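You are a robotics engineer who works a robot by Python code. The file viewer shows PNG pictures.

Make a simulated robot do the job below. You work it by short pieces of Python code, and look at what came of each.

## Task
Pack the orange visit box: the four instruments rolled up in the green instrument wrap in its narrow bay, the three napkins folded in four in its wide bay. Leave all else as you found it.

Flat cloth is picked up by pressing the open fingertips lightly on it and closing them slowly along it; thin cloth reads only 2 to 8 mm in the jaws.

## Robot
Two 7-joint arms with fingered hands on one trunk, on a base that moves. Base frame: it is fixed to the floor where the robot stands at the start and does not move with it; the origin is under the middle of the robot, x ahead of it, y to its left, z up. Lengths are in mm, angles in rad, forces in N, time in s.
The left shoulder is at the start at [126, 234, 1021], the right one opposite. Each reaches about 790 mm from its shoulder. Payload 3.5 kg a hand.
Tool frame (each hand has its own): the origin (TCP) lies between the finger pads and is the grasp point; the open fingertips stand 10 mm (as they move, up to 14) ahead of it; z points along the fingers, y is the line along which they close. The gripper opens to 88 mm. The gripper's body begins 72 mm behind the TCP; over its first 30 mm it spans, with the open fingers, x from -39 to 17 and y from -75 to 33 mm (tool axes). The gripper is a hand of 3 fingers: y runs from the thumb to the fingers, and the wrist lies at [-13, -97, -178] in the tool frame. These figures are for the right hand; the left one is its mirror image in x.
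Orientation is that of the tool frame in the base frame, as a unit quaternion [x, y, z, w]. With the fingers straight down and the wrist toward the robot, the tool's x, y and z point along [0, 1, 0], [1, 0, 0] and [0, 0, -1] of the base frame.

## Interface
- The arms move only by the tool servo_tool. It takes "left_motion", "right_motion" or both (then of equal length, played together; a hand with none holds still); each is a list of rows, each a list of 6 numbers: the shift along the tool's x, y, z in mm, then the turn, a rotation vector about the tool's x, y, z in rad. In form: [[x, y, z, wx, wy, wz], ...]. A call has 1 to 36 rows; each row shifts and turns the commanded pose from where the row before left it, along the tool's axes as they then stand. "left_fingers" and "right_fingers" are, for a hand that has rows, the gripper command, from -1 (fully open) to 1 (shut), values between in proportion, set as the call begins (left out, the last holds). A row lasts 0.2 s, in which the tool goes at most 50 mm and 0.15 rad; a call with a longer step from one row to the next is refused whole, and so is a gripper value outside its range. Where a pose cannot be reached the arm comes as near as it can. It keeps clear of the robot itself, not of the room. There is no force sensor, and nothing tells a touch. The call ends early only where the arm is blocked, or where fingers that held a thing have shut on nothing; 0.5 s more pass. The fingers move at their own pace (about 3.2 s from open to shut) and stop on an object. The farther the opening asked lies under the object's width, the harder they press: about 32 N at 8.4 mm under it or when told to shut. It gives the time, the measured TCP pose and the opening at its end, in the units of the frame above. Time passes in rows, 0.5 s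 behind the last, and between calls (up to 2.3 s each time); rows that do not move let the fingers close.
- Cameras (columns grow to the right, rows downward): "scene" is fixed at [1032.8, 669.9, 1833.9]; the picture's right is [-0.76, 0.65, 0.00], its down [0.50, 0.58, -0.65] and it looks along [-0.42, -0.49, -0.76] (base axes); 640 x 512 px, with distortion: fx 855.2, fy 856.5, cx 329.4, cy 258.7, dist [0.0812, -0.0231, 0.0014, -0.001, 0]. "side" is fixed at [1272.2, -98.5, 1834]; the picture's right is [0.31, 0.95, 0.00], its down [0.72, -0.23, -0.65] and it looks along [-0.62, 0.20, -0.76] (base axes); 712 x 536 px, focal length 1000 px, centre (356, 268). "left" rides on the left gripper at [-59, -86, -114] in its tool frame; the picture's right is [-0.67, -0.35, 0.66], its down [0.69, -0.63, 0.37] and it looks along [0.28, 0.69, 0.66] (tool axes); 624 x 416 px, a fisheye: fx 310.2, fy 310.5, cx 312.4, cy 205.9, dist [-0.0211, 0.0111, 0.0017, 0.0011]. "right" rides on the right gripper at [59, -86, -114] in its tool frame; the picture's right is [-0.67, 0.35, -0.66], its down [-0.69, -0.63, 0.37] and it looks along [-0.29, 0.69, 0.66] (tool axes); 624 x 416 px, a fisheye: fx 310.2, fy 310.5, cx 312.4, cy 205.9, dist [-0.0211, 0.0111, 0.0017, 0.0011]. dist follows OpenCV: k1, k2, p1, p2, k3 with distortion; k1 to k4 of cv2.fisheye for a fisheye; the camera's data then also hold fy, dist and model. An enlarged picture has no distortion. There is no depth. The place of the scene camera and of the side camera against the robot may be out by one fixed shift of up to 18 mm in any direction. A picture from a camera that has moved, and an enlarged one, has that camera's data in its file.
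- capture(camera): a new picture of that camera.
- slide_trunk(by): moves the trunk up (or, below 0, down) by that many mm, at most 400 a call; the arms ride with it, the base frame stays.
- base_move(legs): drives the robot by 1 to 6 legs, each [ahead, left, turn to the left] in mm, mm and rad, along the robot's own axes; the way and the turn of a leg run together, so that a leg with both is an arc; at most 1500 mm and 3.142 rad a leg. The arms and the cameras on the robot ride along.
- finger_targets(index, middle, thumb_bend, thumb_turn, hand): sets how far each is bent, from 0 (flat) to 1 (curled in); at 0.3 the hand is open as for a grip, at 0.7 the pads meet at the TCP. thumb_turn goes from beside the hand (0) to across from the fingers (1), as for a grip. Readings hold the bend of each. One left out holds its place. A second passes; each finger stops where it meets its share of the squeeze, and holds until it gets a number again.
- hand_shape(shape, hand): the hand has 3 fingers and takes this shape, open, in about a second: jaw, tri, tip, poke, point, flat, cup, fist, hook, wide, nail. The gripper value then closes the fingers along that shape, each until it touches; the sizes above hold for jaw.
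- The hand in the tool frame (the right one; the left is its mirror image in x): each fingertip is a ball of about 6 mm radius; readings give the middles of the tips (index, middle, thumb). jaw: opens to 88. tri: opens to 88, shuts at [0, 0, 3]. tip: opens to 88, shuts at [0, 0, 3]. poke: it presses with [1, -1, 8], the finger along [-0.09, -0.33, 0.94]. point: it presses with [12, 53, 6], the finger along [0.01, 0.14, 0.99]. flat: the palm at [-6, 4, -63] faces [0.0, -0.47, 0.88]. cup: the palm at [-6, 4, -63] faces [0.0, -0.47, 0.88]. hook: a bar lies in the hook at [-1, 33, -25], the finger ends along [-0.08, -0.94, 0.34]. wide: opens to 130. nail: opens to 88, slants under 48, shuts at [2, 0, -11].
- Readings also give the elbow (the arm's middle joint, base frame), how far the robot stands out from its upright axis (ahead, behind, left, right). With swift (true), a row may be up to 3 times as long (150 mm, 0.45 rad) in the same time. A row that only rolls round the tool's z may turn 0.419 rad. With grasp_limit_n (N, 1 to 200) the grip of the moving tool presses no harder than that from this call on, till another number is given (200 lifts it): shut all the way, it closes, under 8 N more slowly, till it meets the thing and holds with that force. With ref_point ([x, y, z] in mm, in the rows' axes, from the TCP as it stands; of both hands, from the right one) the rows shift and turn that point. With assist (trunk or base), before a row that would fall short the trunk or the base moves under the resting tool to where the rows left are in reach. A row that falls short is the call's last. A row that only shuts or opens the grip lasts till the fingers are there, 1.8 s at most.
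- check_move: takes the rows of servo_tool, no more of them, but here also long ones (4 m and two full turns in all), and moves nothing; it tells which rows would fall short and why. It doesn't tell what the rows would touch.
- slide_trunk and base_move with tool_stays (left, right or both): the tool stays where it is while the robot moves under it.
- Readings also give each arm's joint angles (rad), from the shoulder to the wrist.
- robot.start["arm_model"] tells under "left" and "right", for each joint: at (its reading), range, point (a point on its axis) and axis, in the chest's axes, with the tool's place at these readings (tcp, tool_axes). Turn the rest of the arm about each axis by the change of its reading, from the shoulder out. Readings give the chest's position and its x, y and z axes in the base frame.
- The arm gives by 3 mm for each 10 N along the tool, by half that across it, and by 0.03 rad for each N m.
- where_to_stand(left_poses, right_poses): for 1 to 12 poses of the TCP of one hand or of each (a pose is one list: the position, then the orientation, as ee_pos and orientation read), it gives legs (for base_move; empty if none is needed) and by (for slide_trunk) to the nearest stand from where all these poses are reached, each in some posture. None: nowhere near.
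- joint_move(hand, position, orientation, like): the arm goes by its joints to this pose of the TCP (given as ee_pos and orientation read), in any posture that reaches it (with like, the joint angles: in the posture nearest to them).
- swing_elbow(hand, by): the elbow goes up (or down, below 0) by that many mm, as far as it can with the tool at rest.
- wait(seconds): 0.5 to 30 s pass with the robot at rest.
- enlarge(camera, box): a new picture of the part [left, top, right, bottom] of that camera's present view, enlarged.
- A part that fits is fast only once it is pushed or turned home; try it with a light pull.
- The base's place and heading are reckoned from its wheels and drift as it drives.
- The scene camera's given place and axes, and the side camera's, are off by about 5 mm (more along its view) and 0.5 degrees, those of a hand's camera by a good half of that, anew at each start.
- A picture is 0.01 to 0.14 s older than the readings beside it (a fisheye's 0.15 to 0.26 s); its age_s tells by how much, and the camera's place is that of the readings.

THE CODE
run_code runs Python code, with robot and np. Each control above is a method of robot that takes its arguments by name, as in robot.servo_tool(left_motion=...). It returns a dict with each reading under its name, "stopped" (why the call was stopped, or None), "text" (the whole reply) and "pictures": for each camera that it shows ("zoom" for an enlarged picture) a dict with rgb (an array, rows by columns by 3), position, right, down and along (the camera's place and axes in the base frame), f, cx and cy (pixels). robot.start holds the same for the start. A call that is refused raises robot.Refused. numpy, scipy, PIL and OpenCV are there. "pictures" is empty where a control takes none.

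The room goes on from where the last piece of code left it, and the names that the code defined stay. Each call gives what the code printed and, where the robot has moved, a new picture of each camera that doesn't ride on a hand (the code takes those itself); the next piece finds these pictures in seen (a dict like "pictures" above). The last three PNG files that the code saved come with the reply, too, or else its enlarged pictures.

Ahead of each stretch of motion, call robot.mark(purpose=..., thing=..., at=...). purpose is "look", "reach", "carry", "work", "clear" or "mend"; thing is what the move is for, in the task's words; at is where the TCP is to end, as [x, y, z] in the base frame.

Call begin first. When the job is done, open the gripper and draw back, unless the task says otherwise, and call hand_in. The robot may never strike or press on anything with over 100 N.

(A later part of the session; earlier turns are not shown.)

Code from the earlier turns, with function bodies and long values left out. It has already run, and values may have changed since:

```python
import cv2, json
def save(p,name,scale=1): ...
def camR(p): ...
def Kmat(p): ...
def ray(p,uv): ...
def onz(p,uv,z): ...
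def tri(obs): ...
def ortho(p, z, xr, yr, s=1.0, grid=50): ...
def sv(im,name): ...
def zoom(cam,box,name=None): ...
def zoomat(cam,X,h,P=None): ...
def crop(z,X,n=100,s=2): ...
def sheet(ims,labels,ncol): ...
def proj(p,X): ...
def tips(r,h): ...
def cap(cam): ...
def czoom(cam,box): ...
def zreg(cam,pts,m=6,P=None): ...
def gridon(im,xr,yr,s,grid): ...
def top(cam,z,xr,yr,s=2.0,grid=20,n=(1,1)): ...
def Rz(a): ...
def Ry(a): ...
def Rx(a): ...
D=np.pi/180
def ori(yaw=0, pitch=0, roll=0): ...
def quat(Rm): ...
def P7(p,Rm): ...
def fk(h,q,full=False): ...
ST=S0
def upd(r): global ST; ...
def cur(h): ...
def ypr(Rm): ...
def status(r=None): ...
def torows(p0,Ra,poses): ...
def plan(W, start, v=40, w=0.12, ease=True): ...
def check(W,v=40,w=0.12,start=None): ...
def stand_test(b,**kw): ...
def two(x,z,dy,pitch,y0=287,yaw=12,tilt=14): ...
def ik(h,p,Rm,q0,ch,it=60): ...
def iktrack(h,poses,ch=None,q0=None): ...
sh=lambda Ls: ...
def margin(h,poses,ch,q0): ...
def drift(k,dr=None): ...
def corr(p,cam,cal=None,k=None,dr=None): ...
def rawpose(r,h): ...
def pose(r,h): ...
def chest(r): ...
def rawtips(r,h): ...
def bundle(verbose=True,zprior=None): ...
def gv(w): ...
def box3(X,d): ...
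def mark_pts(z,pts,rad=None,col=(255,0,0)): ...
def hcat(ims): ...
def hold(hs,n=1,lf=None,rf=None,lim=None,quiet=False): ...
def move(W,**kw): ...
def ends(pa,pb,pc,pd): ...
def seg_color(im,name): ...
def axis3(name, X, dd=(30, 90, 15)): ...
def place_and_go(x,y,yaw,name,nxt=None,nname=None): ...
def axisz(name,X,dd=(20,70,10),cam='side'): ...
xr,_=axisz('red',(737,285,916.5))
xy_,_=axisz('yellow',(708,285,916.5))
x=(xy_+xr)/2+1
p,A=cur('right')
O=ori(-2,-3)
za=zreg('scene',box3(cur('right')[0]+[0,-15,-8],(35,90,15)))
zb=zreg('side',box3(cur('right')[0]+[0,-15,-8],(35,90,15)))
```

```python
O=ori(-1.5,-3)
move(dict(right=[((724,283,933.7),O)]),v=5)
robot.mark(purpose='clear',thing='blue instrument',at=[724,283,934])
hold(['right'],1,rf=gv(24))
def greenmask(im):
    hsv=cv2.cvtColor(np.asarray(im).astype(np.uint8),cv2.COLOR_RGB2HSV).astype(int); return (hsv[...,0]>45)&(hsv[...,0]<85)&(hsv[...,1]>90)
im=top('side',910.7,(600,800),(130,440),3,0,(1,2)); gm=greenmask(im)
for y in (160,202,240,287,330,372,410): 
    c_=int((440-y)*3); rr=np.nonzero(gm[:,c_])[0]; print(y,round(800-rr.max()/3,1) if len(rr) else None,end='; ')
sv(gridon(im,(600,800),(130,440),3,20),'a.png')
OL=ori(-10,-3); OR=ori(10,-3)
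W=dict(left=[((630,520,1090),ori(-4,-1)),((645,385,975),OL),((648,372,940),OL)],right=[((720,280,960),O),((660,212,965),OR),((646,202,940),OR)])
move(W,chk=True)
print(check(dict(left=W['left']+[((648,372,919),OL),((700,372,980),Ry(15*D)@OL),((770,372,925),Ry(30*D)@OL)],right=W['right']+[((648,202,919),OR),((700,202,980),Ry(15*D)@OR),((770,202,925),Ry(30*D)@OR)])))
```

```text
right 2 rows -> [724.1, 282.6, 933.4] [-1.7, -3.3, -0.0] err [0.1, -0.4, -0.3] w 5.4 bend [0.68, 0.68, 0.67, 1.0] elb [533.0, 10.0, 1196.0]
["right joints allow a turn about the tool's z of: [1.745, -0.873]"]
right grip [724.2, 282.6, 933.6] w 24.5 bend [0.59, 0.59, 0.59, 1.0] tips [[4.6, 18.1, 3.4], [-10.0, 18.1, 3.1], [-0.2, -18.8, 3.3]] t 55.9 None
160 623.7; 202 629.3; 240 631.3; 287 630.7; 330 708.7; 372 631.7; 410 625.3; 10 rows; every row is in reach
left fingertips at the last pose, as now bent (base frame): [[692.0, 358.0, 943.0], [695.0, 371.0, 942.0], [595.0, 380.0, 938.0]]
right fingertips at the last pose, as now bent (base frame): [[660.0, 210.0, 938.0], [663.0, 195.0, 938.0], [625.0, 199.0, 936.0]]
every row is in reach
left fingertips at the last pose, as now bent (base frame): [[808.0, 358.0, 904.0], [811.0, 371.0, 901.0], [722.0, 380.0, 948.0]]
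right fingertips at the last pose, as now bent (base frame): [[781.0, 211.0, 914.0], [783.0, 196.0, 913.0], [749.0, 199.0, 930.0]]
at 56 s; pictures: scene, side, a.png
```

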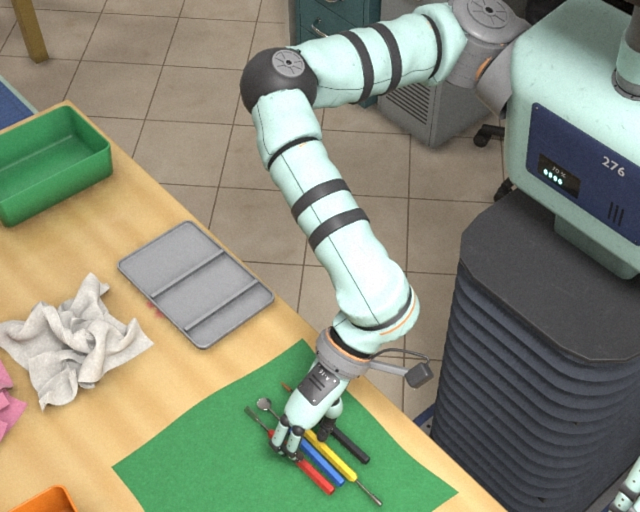

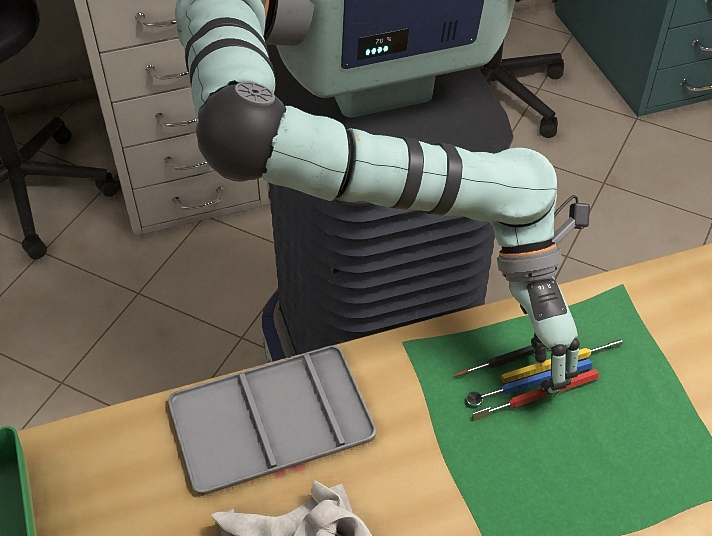

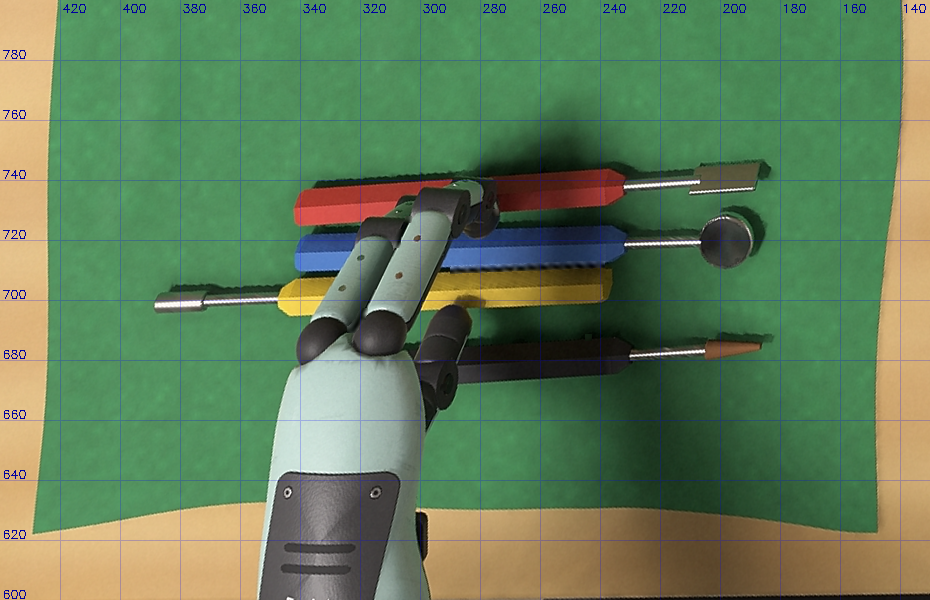

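```python
robot.mark(purpose='reach',thing='green instrument wrap',at=[652,202,919])
W=dict(left=[((628,540,1120),ori(-3,-1)),((648,390,985),OL),((654,372,932),OL)],right=[((720,278,958),O),((665,214,962),OR),((652,202,932),OR)])
move(W,v=[42,42,25],lf=gv(24))
move(dict(left=[((654,372,921.5),OL)],right=[((652,202,921.5),OR)]),v=5)
for h in('left','right'): print(tips(ST,h).round(1).tolist())
def handviews(d=(35,35,15),name='a.png',off=(0,0,0)):
    ims=[]
    for h in('left','right'):
        p,_=cur(h); z=zreg(h,box3(p+np.array(off),d)); ims.append(mark_pts(z,tips(ST,h)))
    sv(hcat(ims),name)
handviews()
```

```text
left 11 rows -> [653.0, 370.9, 934.4] [-9.9, -2.8, -0.2] err [-1.0, -1.1, 2.4] w 22.8 bend [0.59, 0.59, 0.6, 1.0] elb [487.0, 683.0, 1093.0]
right 11 rows -> [652.1, 201.4, 932.2] [9.9, -2.9, 0.2] err [0.1, -0.6, 0.2] w 24.5 bend [0.59, 0.59, 0.59, 1.0] elb [496.0, -95.0, 1207.0]
["left joints allow a turn about the tool's z of: [2.618, -0.698]", "right joints allow a turn about the tool's z of: [5.76, -0.873]"]
left 4 rows -> [654.2, 372.3, 922.1] [-9.9, -3.1, 0.3] err [0.2, 0.3, 0.6] w 22.8 bend [0.59, 0.59, 0.6, 1.0] elb [485.0, 683.0, 1085.0]
right 4 rows -> [651.4, 201.9, 921.7] [10.0, -2.9, 0.2] err [-0.6, -0.1, 0.2] w 24.5 bend [0.59, 0.59, 0.59, 1.0] elb [498.0, -93.0, 1201.0]
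["left joints allow a turn about the tool's z of: [2.793, -0.698]", "right joints allow a turn about the tool's z of: [5.76, -0.873]"]
[[671.0, 364.6, 918.8], [673.7, 377.7, 920.1], [635.4, 375.9, 918.3]]
[[668.6, 209.6, 919.3], [671.1, 195.2, 919.5], [634.7, 198.0, 916.9]]
at 60 s; pictures: scene, side, a.png
```

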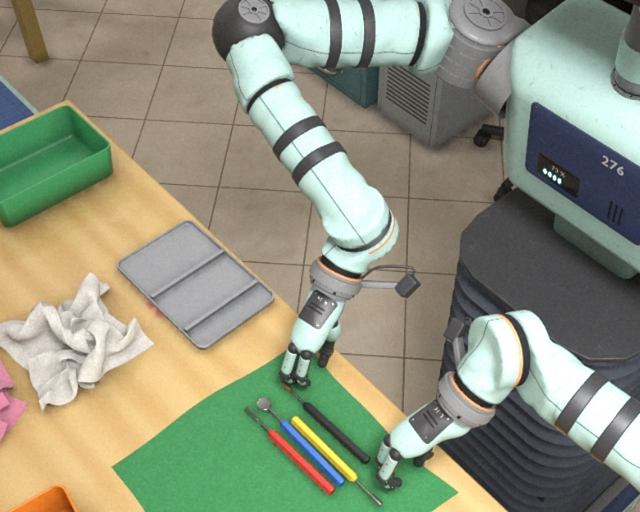

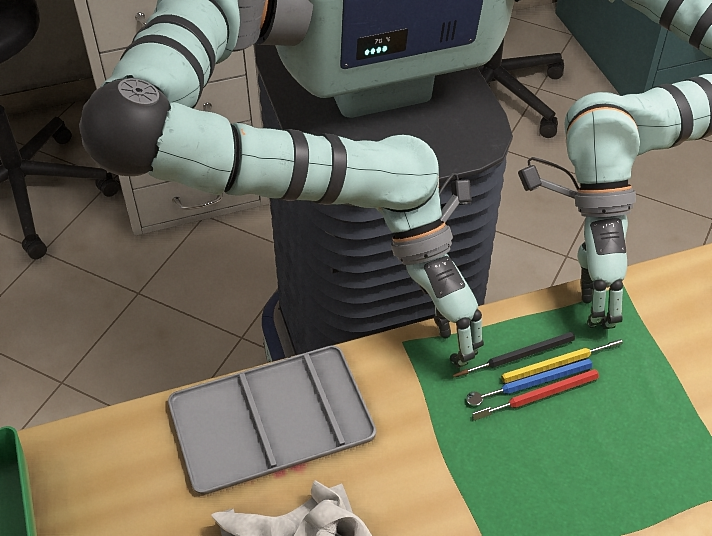

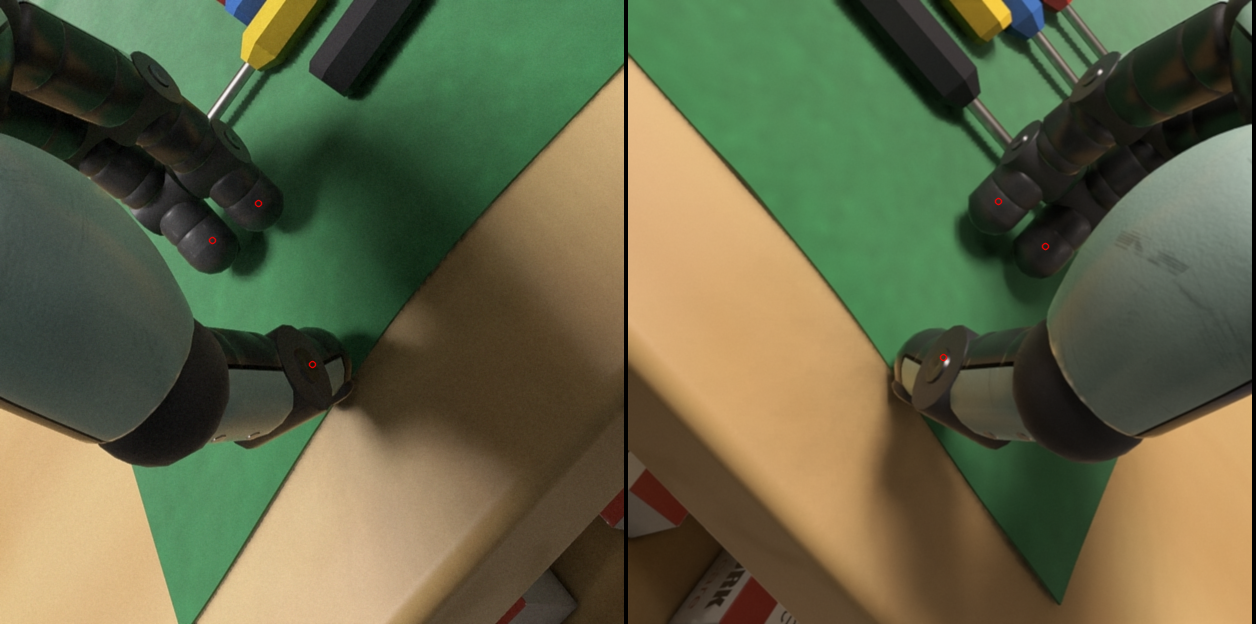

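```python
OL=ori(-10,0); OR=ori(10,0)
move(dict(left=[((655,372,918.5),OL)],right=[((653,202,919),OR)]),v=2)
for h in('left','right'): print(np.array(ST[h+'_fingertips']).tolist(),tips(ST,h).round(1).tolist())
handviews()
```

```text
left 2 rows -> [654.6, 371.4, 920.9] [-10.3, -0.2, -0.1] err [-0.4, -0.6, 2.4] w 23.1 bend [0.59, 0.59, 0.59, 1.0] elb [487.0, 681.0, 1087.0]
right 2 rows -> [652.9, 202.8, 920.2] [10.2, 0.0, -0.3] err [-0.1, 0.8, 1.2] w 25.5 bend [0.59, 0.59, 0.58, 1.0] elb [500.0, -89.0, 1202.0]
["left joints allow a turn about the tool's z of: [2.618, -0.873]", "right joints allow a turn about the tool's z of: [5.76, -0.698]"]
[[-5.2, 18.4, 3.8], [8.6, 18.1, 3.0], [0.6, -19.6, 2.7]] [[671.8, 363.0, 917.2], [674.0, 376.6, 917.9], [635.5, 375.5, 918.1]]
[[4.6, 18.1, 3.4], [-9.1, 18.1, 3.1], [-0.5, -19.7, 1.5]] [[669.9, 210.5, 916.8], [672.3, 197.0, 917.1], [633.6, 198.8, 918.7]]
at 61 s; pictures: scene, side, a.png
```

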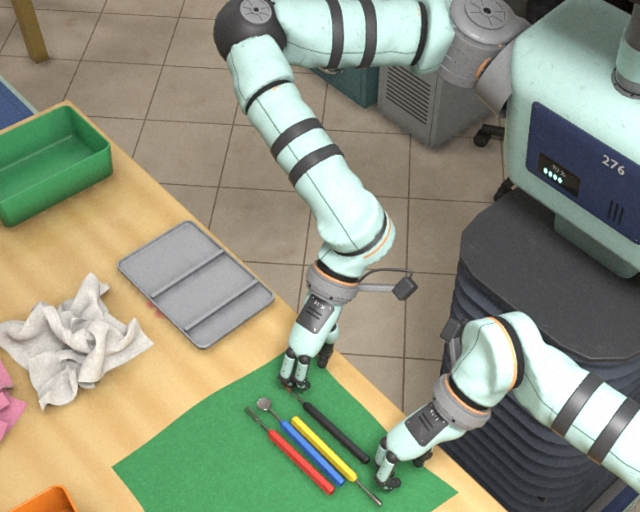

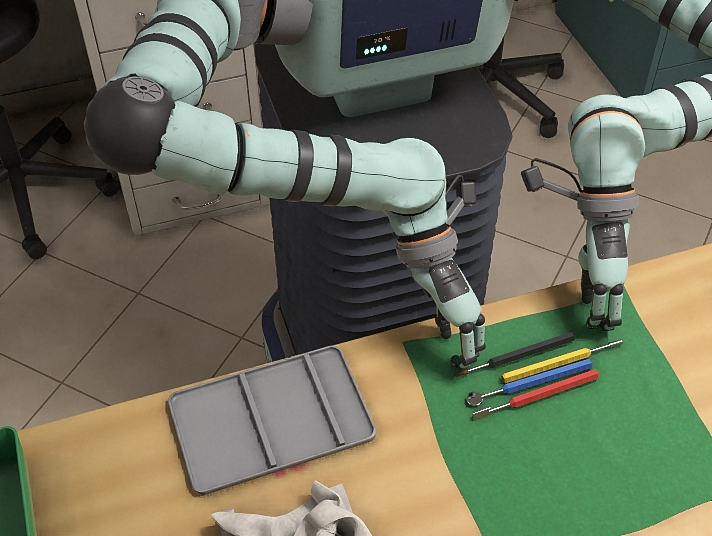

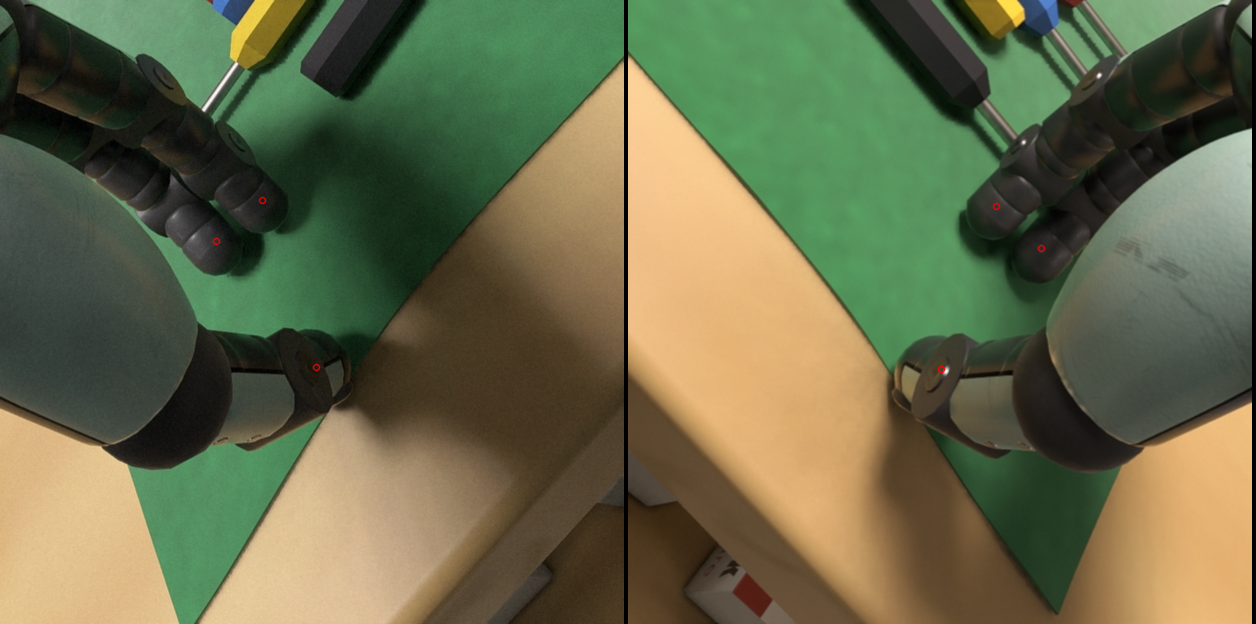

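```python
robot.mark(purpose='work',thing='green instrument wrap',at=[662,202,920])
W={}
for h,dz in(('left',0.2),('right',-0.4)):
    p,A=cur(h); W[h]=[(p+A[:,1]*9+[0,0,dz],A)]
move(W,v=2,lf=1,rf=1,lim=18,ease=False,pad=2)
for h in('left','right'): print(np.array(ST[h+'_fingertips']).tolist(),tips(ST,h).round(1).tolist())
handviews((40,50,15))
sv(hcat([zreg('scene',box3((680,287,920),(60,150,10)))['rgb'],zreg('side',box3((680,287,920),(60,150,10)))['rgb']]),'b.png')
```

```text
left 7 rows -> [663.4, 369.3, 921.2] [-10.3, -0.1, -0.2] err [-0.1, -0.5, 0.1] w 0.0 bend [0.72, 0.72, 0.7, 1.0] elb [489.0, 677.0, 1087.0]
right 7 rows -> [662.2, 204.3, 921.0] [10.2, -0.1, -0.2] err [0.4, -0.1, 1.2] w 0.0 bend [0.7, 0.71, 0.7, 1.0] elb [502.0, -86.0, 1201.0]
["left joints allow a turn about the tool's z of: [2.618, -0.873]", "right joints allow a turn about the tool's z of: [5.76, -0.698]"]
[[-4.6, -2.1, 2.0], [9.3, 0.0, 4.2], [0.1, -5.1, 3.5]] [[660.5, 365.2, 919.2], [665.1, 378.4, 917.0], [658.4, 370.3, 917.7]]
[[7.1, 3.5, 4.3], [-10.6, 1.3, 3.6], [-0.5, -7.7, 3.5]] [[664.4, 211.9, 916.7], [665.4, 194.1, 917.4], [654.7, 202.5, 917.5]]
at 65 s; pictures: scene, side, a.png, b.png
```

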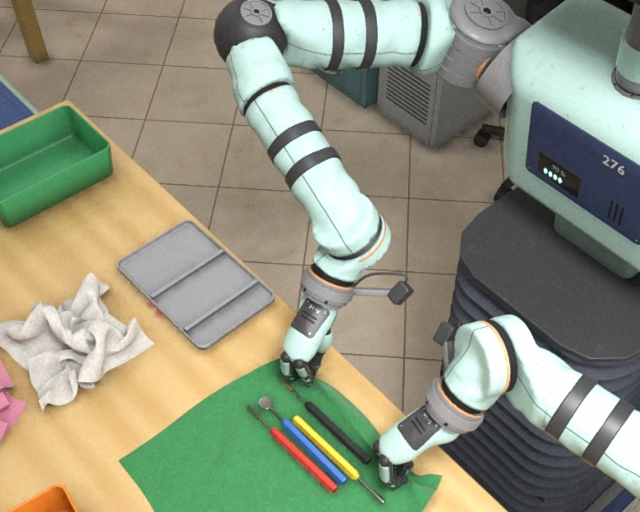

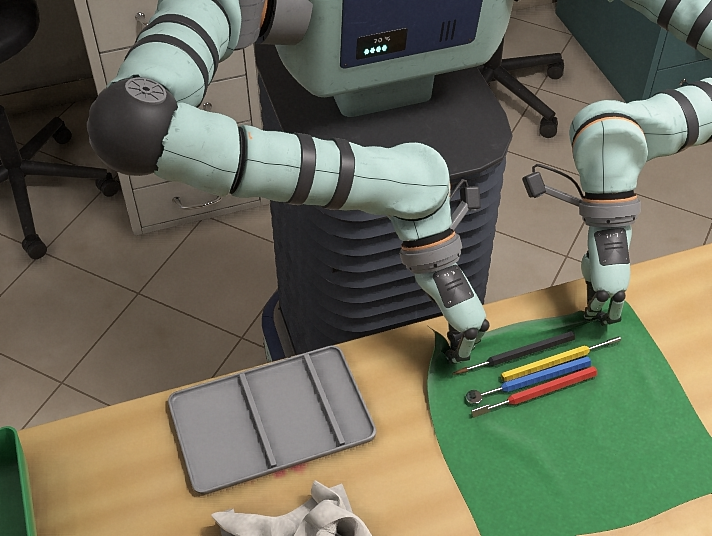

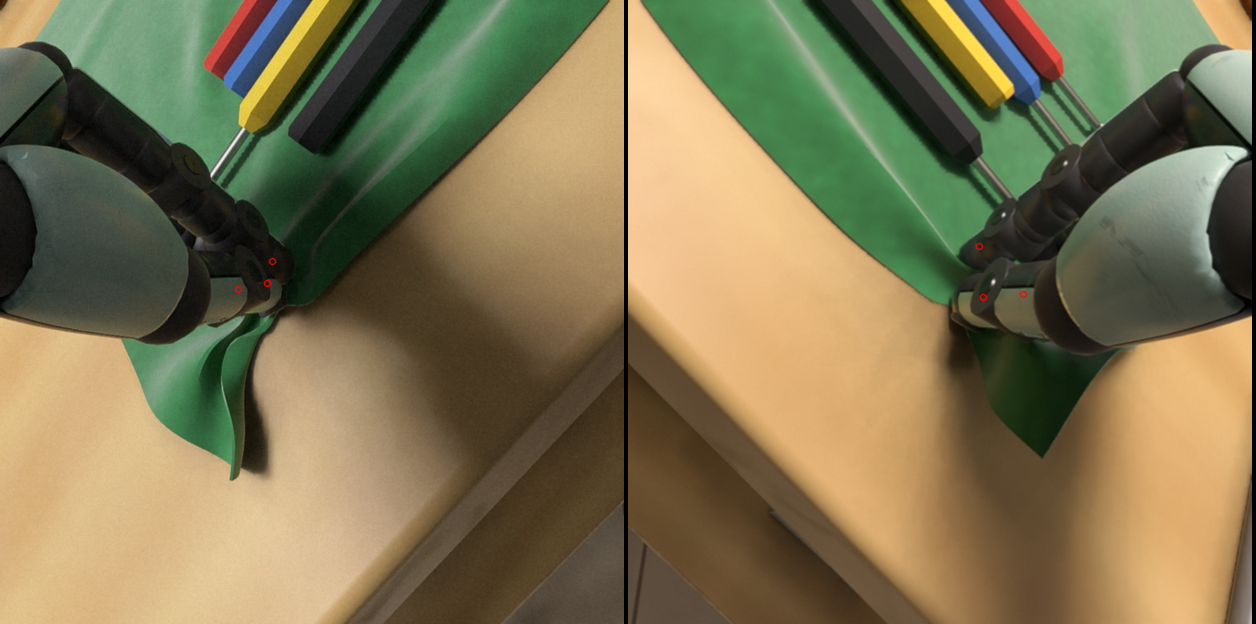

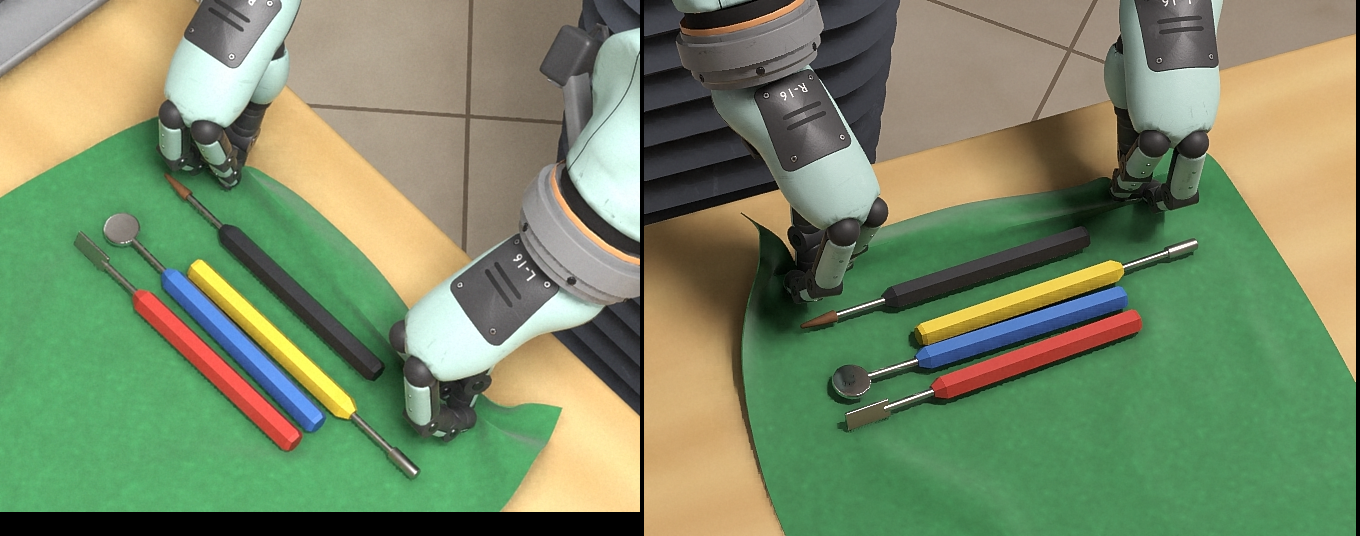

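```python
robot.mark(purpose='work',thing='green instrument wrap',at=[700,204,957])
def both(x,z,dy=83,pitch=0,y0=287,yaw=10,tilt=0):
    return dict(left=((x,y0+dy,z),Ry(pitch*D)@ori(-yaw,0,-tilt)),right=((x,y0-dy,z),Ry(pitch*D)@ori(yaw,0,tilt)))
def seq(*bs): return {h:[b[h] for b in bs] for h in('left','right')}
move(seq(both(668,933),both(700,957,pitch=8)),v=8)
def fixedviews(X,d,name='b.png'):
    global za,zb
    za=zreg('scene',box3(X,d)); zb=zreg('side',box3(X,d)); sv(hcat([za['rgb'],zb['rgb']]),name)
handviews((50,60,25),off=(0,0,-15)); fixedviews((710,287,930),(60,150,20))
```

```text
left 8 rows -> [700.1, 370.6, 953.4] [-10.1, 7.8, -1.1] err [0.1, 0.6, -3.6] w 0.0 bend [0.72, 0.72, 0.7, 1.0] elb [504.0, 658.0, 1114.0]
right 8 rows -> [700.3, 203.8, 954.0] [10.2, 7.8, 1.3] err [0.3, -0.2, -3.0] w 0.0 bend [0.7, 0.71, 0.7, 1.0] elb [504.0, -76.0, 1215.0]
["left joints allow a turn about the tool's z of: [2.094, -1.745]", "right joints allow a turn about the tool's z of: [2.443, -0.524]"]
at 67 s; pictures: scene, side, a.png, b.png
```

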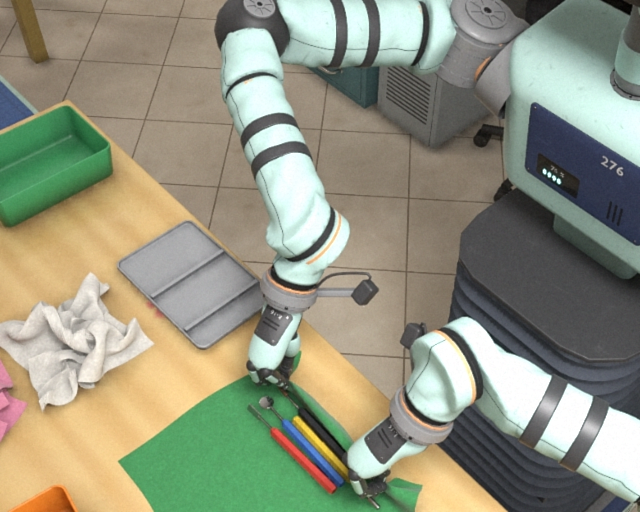

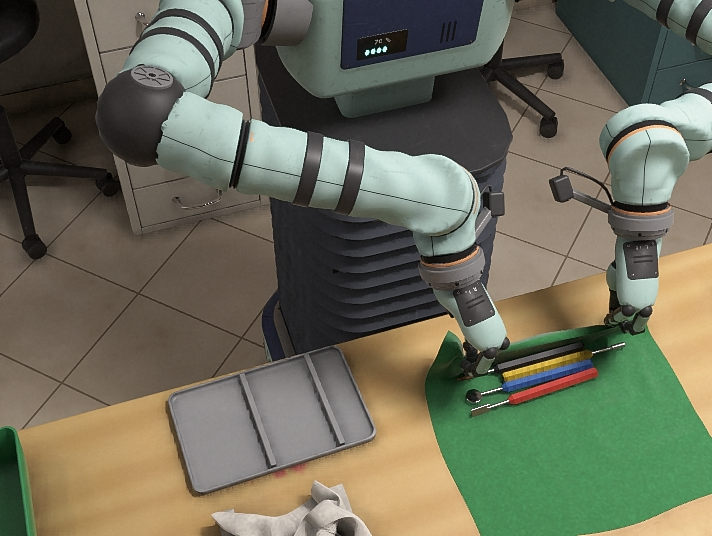

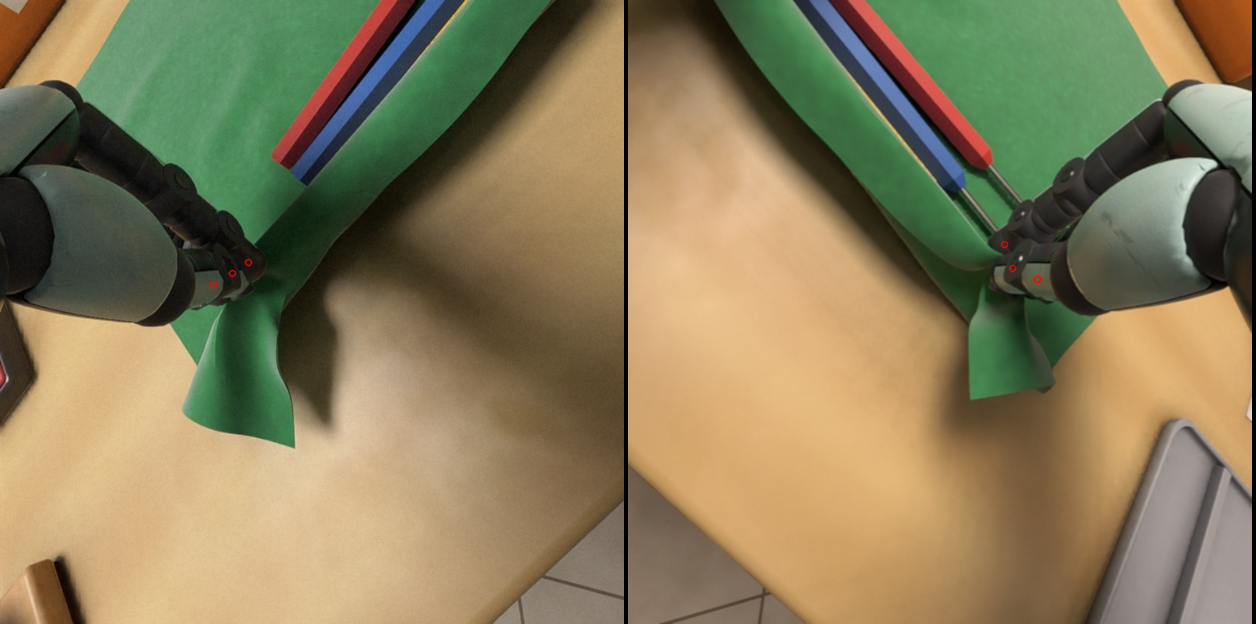

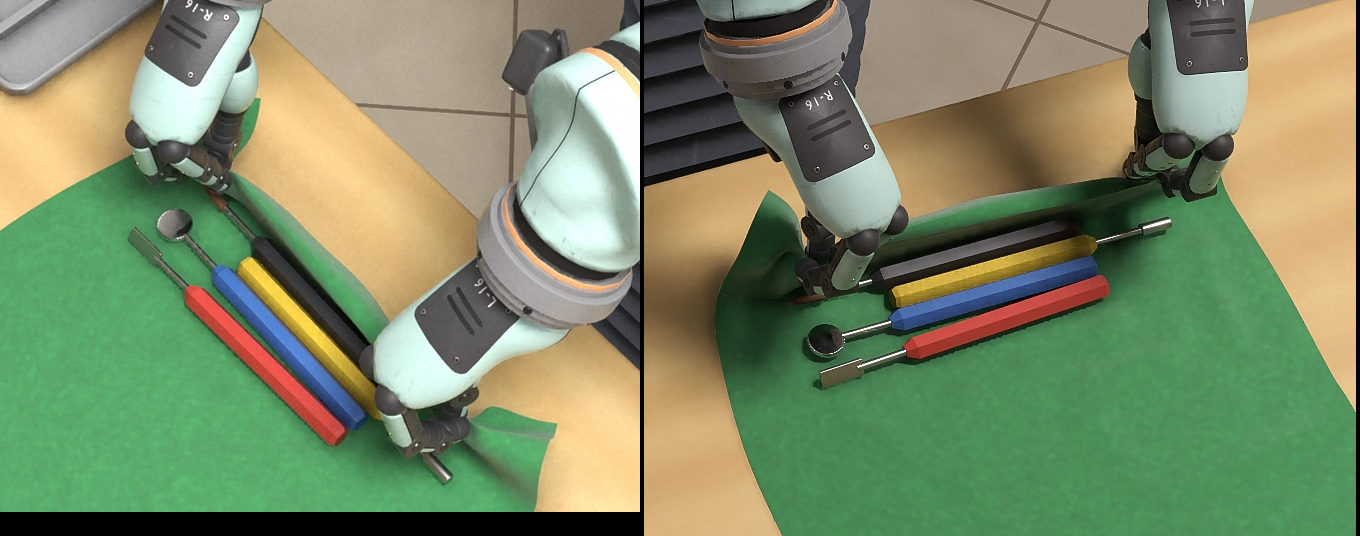

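```python
robot.mark(purpose='work',thing='green instrument wrap',at=[742,204,982])
move(seq(both(720,972,pitch=13),both(742,982,pitch=18)),v=7)
handviews((50,60,35),off=(0,0,-35)); fixedviews((740,287,935),(60,150,25))
```

```text
left 9 rows -> [741.9, 370.0, 982.4] [-10.6, 17.6, -3.4] err [-0.1, -0.0, 0.4] w 0.0 bend [0.72, 0.72, 0.7, 1.0] elb [522.0, 620.0, 1135.0]
right 9 rows -> [742.4, 203.7, 981.7] [10.3, 18.0, 3.1] err [0.4, -0.3, -0.3] w 0.0 bend [0.7, 0.71, 0.7, 1.0] elb [517.0, -42.0, 1218.0]
["left joints allow a turn about the tool's z of: [1.571, -1.571]", "right joints allow a turn about the tool's z of: [1.571, -0.175]"]
at 71 s; pictures: scene, side, a.png, b.png
```

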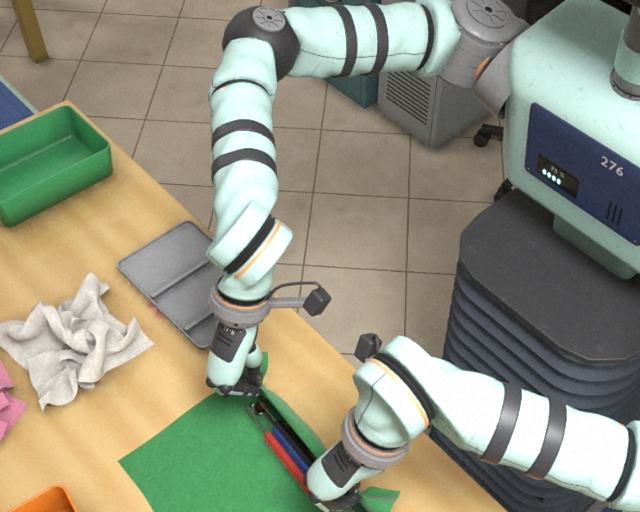

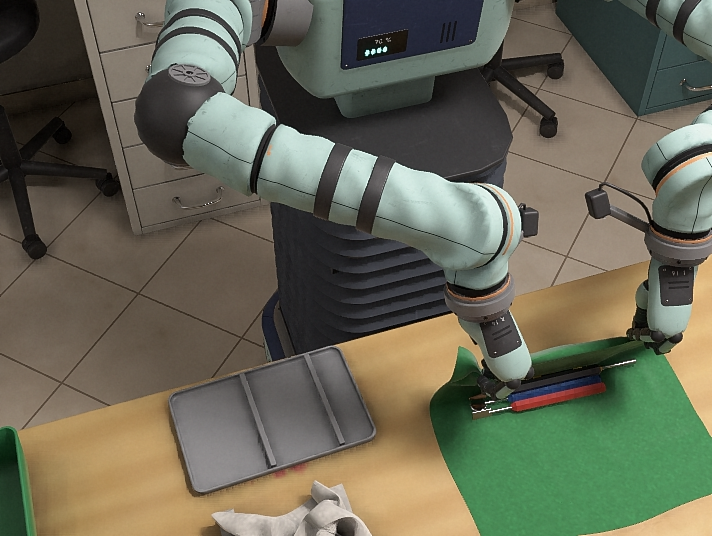

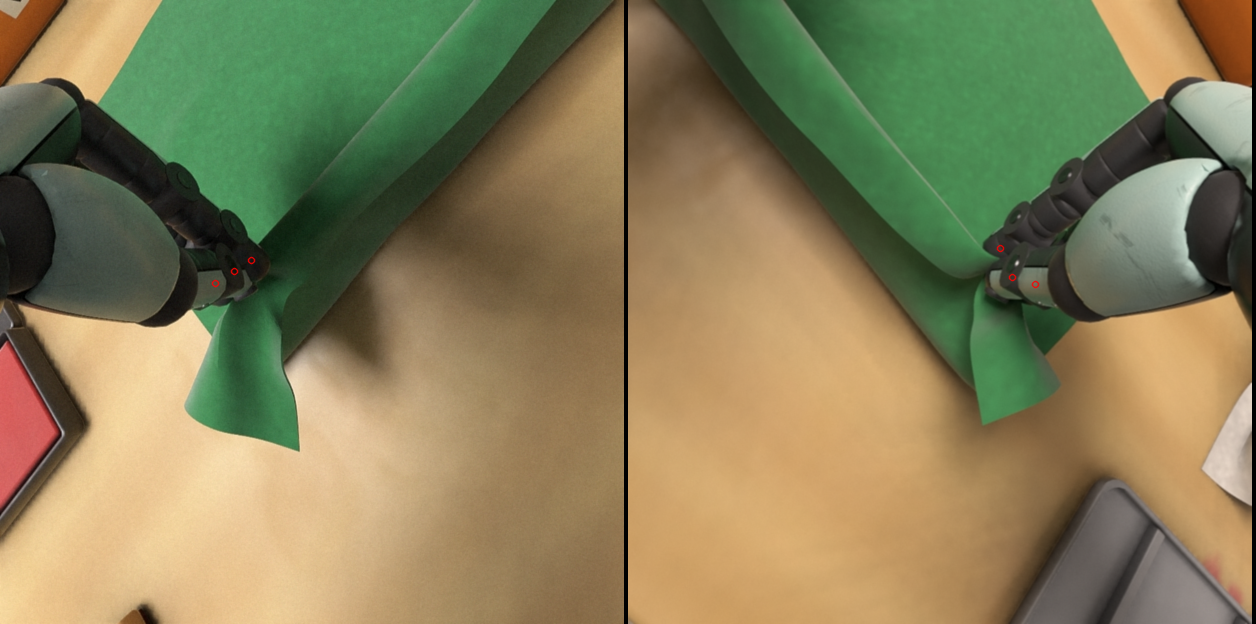

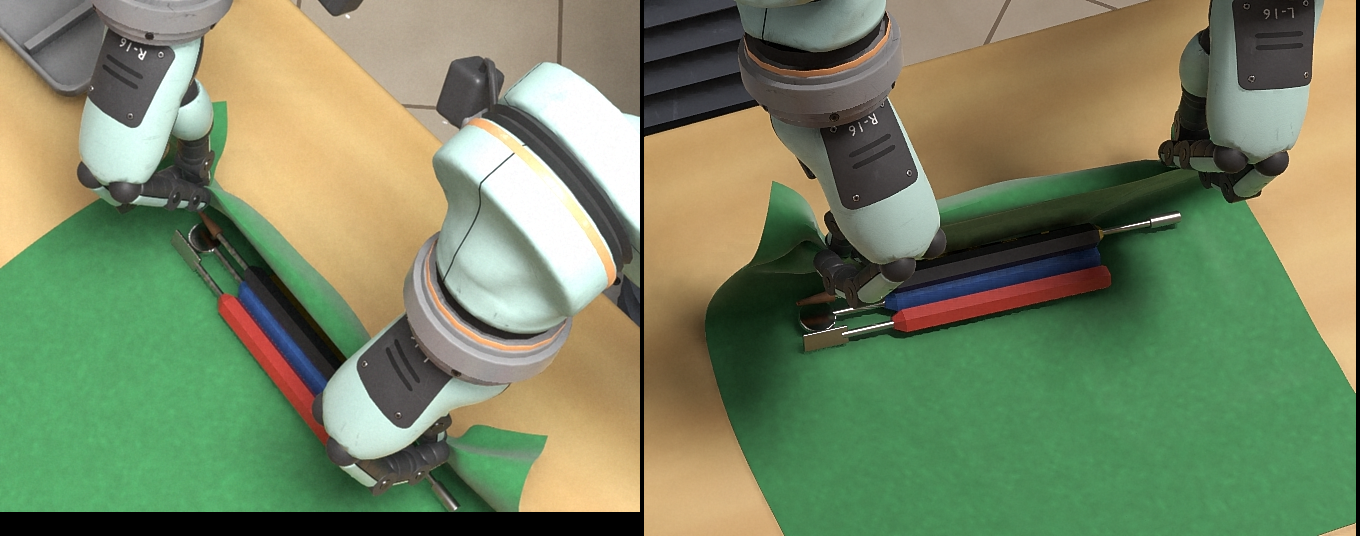

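```python
axisz('red',(742,285,916.5)); 
print(onz(zb,[(1178-644,218)],916.5), onz(zb,[(808-644,343)],916.5),onz(zb,[(818-644,317)],916.5))
print('black tip',tri([(za,(200,208)),(zb,(798-644,303))]),'black neck',tri([(za,(248,268)),(zb,(880-644,280))]))
sv(hcat([top('side',916.5,(660,900),(120,450),2.2,20),top('left',911,(660,900),(120,450),2.2,20)]),'a.png')
```

```text
red side x at y 749.5 yaw -3.2 y 229.0 339.0
[[732.87 385.17 916.5 ]] [[743.97 187.53 916.5 ]] [[732.1  197.39 916.5 ]]
black tip (array([727.88, 187.69, 927.67]), [0.6, 0.6]) black neck (array([729.18, 229.44, 927.35]), [0.9, 0.9])
at 72 s; pictures: a.png
```

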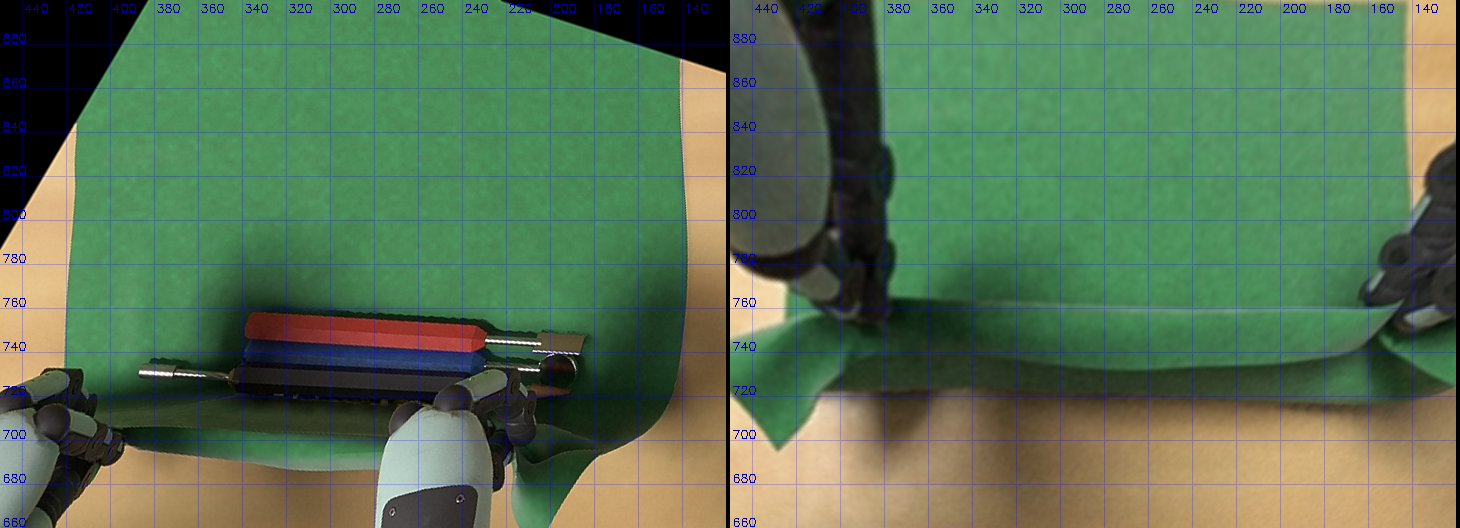

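```python
robot.mark(purpose='work',thing='green instrument wrap',at=[769,204,925])
W=seq(both(764,965,pitch=20),both(772,942,pitch=22),both(769,925,pitch=22))
W['left']=[(np.array(p)+[3,0,0],A) for p,A in W['left']]; W['right']=[(np.array(p)+[-2,0,0],A) for p,A in W['right']]
move(W,v=9)
handviews((50,60,15),off=(-15,0,0)); fixedviews((750,287,925),(60,150,15))
```

```text
left 10 rows -> [772.4, 370.4, 924.9] [-10.6, 21.5, -3.9] err [0.4, 0.4, -0.1] w 0.0 bend [0.72, 0.72, 0.7, 1.0] elb [529.0, 589.0, 1105.0]
right 10 rows -> [767.4, 204.9, 925.0] [10.7, 21.4, 4.0] err [0.4, 0.9, 0.0] w 0.0 bend [0.69, 0.71, 0.7, 1.0] elb [531.0, -16.0, 1179.0]
["left joints allow a turn about the tool's z of: [1.047, -1.222]", "right joints allow a turn about the tool's z of: [1.222, -0.175]"]
at 75 s; pictures: scene, side, a.png, b.png
```

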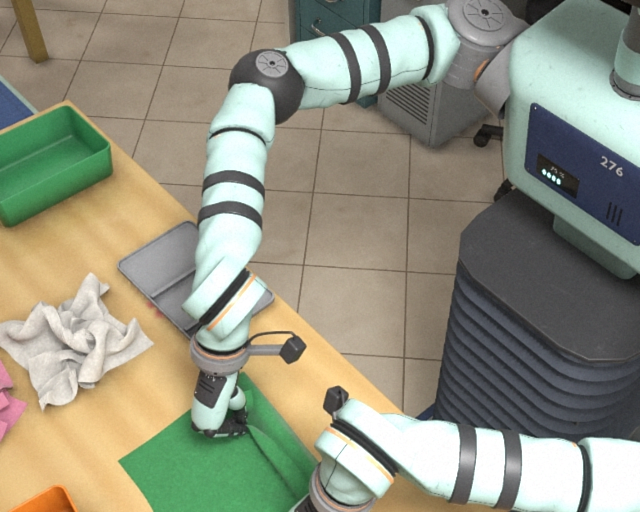

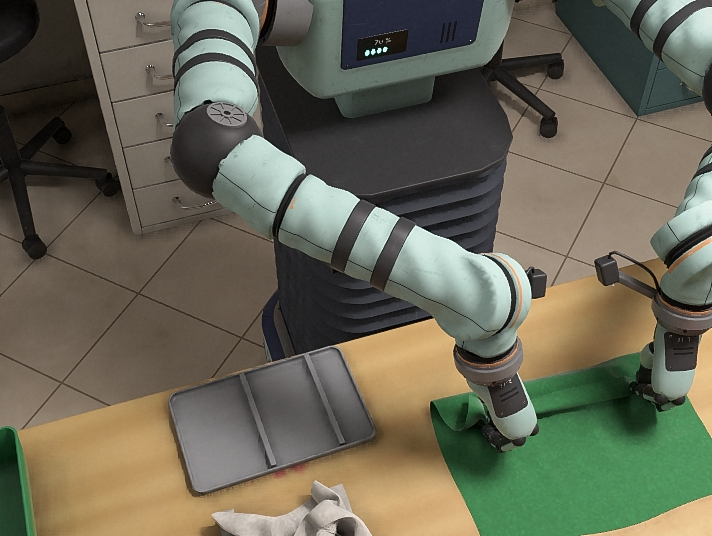

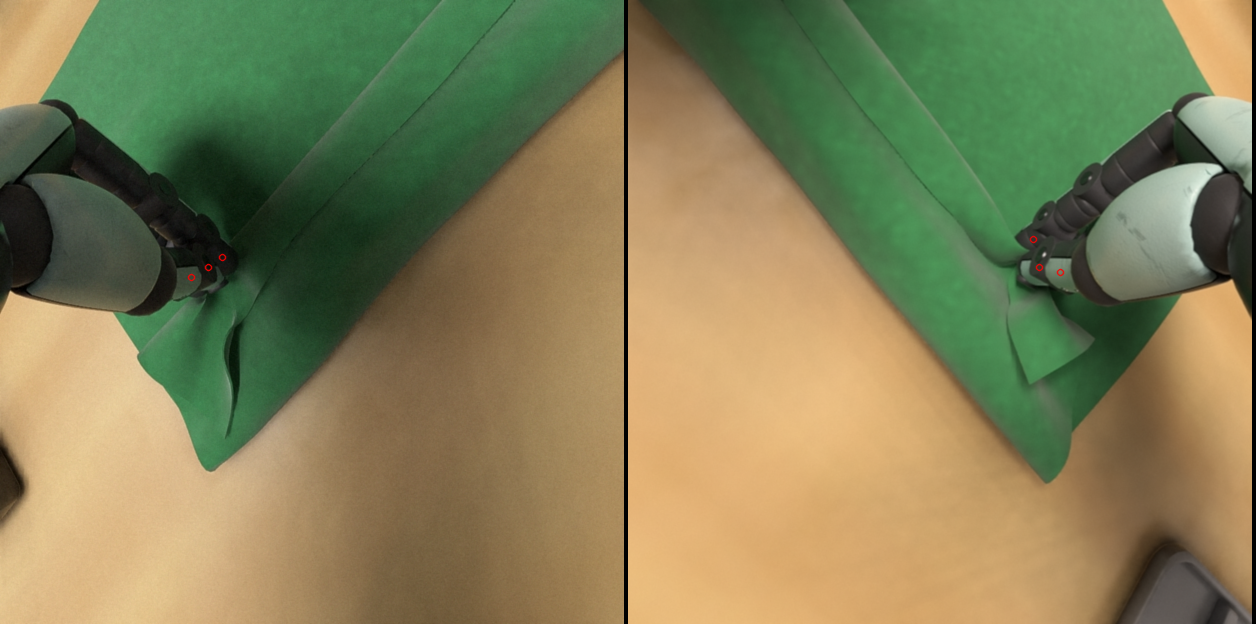

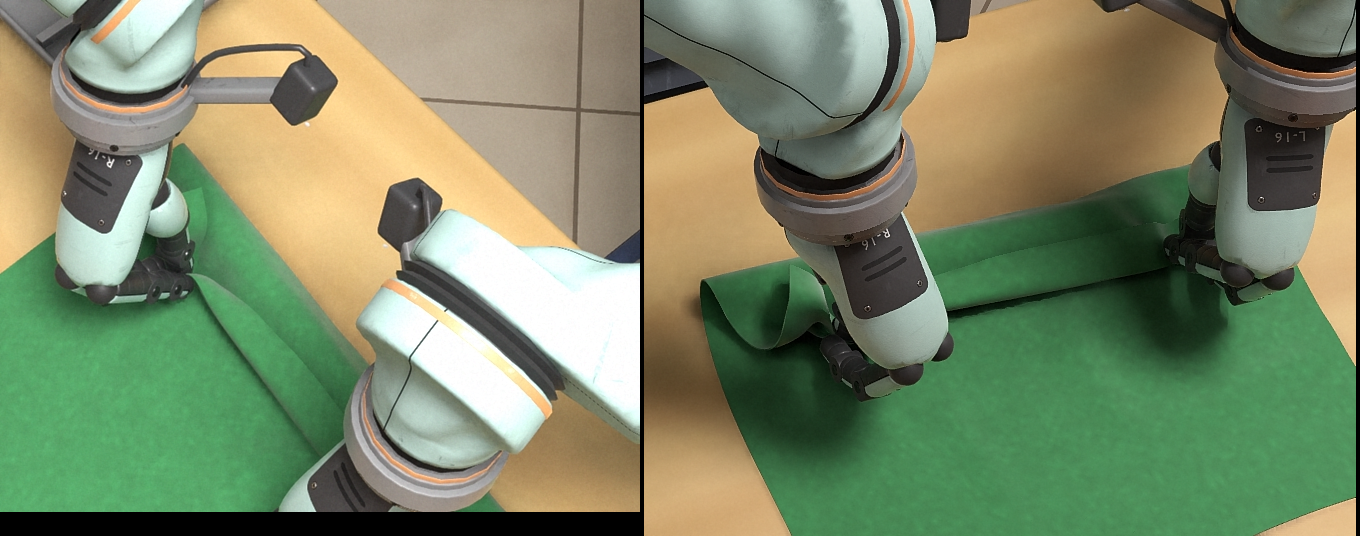

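```python
robot.mark(purpose='clear',thing='green instrument wrap',at=[765,225,965])
W={h:[(cur(h)[0]+[6,0,1],cur(h)[1])] for h in('left','right')}
move(W,v=2,lf=gv(16),rf=gv(16),ease=False,pad=1)
W={h:[(cur(h)[0]+[6,0,22],cur(h)[1])] for h in('left','right')}
b=both(760,975,dy=62,pitch=0,yaw=12,tilt=8)
for h in W: W[h].append(b[h])
move(W,v=[12,22],lf=gv(24),rf=gv(24))
handviews((50,90,10),off=(-15,0,-50)); fixedviews((750,287,925),(60,150,15))
```

```text
left 5 rows -> [778.2, 370.6, 925.2] [-10.6, 21.5, -3.9] err [-0.2, 0.2, -0.7] w 16.7 bend [0.63, 0.63, 0.62, 1.0] elb [531.0, 584.0, 1105.0]
right 5 rows -> [773.7, 204.4, 925.9] [10.7, 21.5, 3.9] err [0.3, -0.5, -0.1] w 16.7 bend [0.63, 0.62, 0.62, 1.0] elb [532.0, -11.0, 1178.0]
["left joints allow a turn about the tool's z of: [1.047, -1.047]", "right joints allow a turn about the tool's z of: [1.047, 0.0]"]
left 7 rows -> [760.3, 348.8, 975.3] [-12.1, 0.2, -8.1] err [0.3, -0.2, 0.3] w 25.8 bend [0.59, 0.59, 0.58, 1.0] elb [511.0, 642.0, 1103.0]
right 7 rows -> [759.8, 224.7, 974.8] [12.0, -0.1, 8.1] err [-0.2, -0.3, -0.2] w 23.8 bend [0.59, 0.59, 0.59, 1.0] elb [511.0, -70.0, 1197.0]
["left joints allow a turn about the tool's z of: [1.92, -1.745]", "right joints allow a turn about the tool's z of: [1.92, -0.349]"]
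at 78 s; pictures: scene, side, a.png, b.png
```

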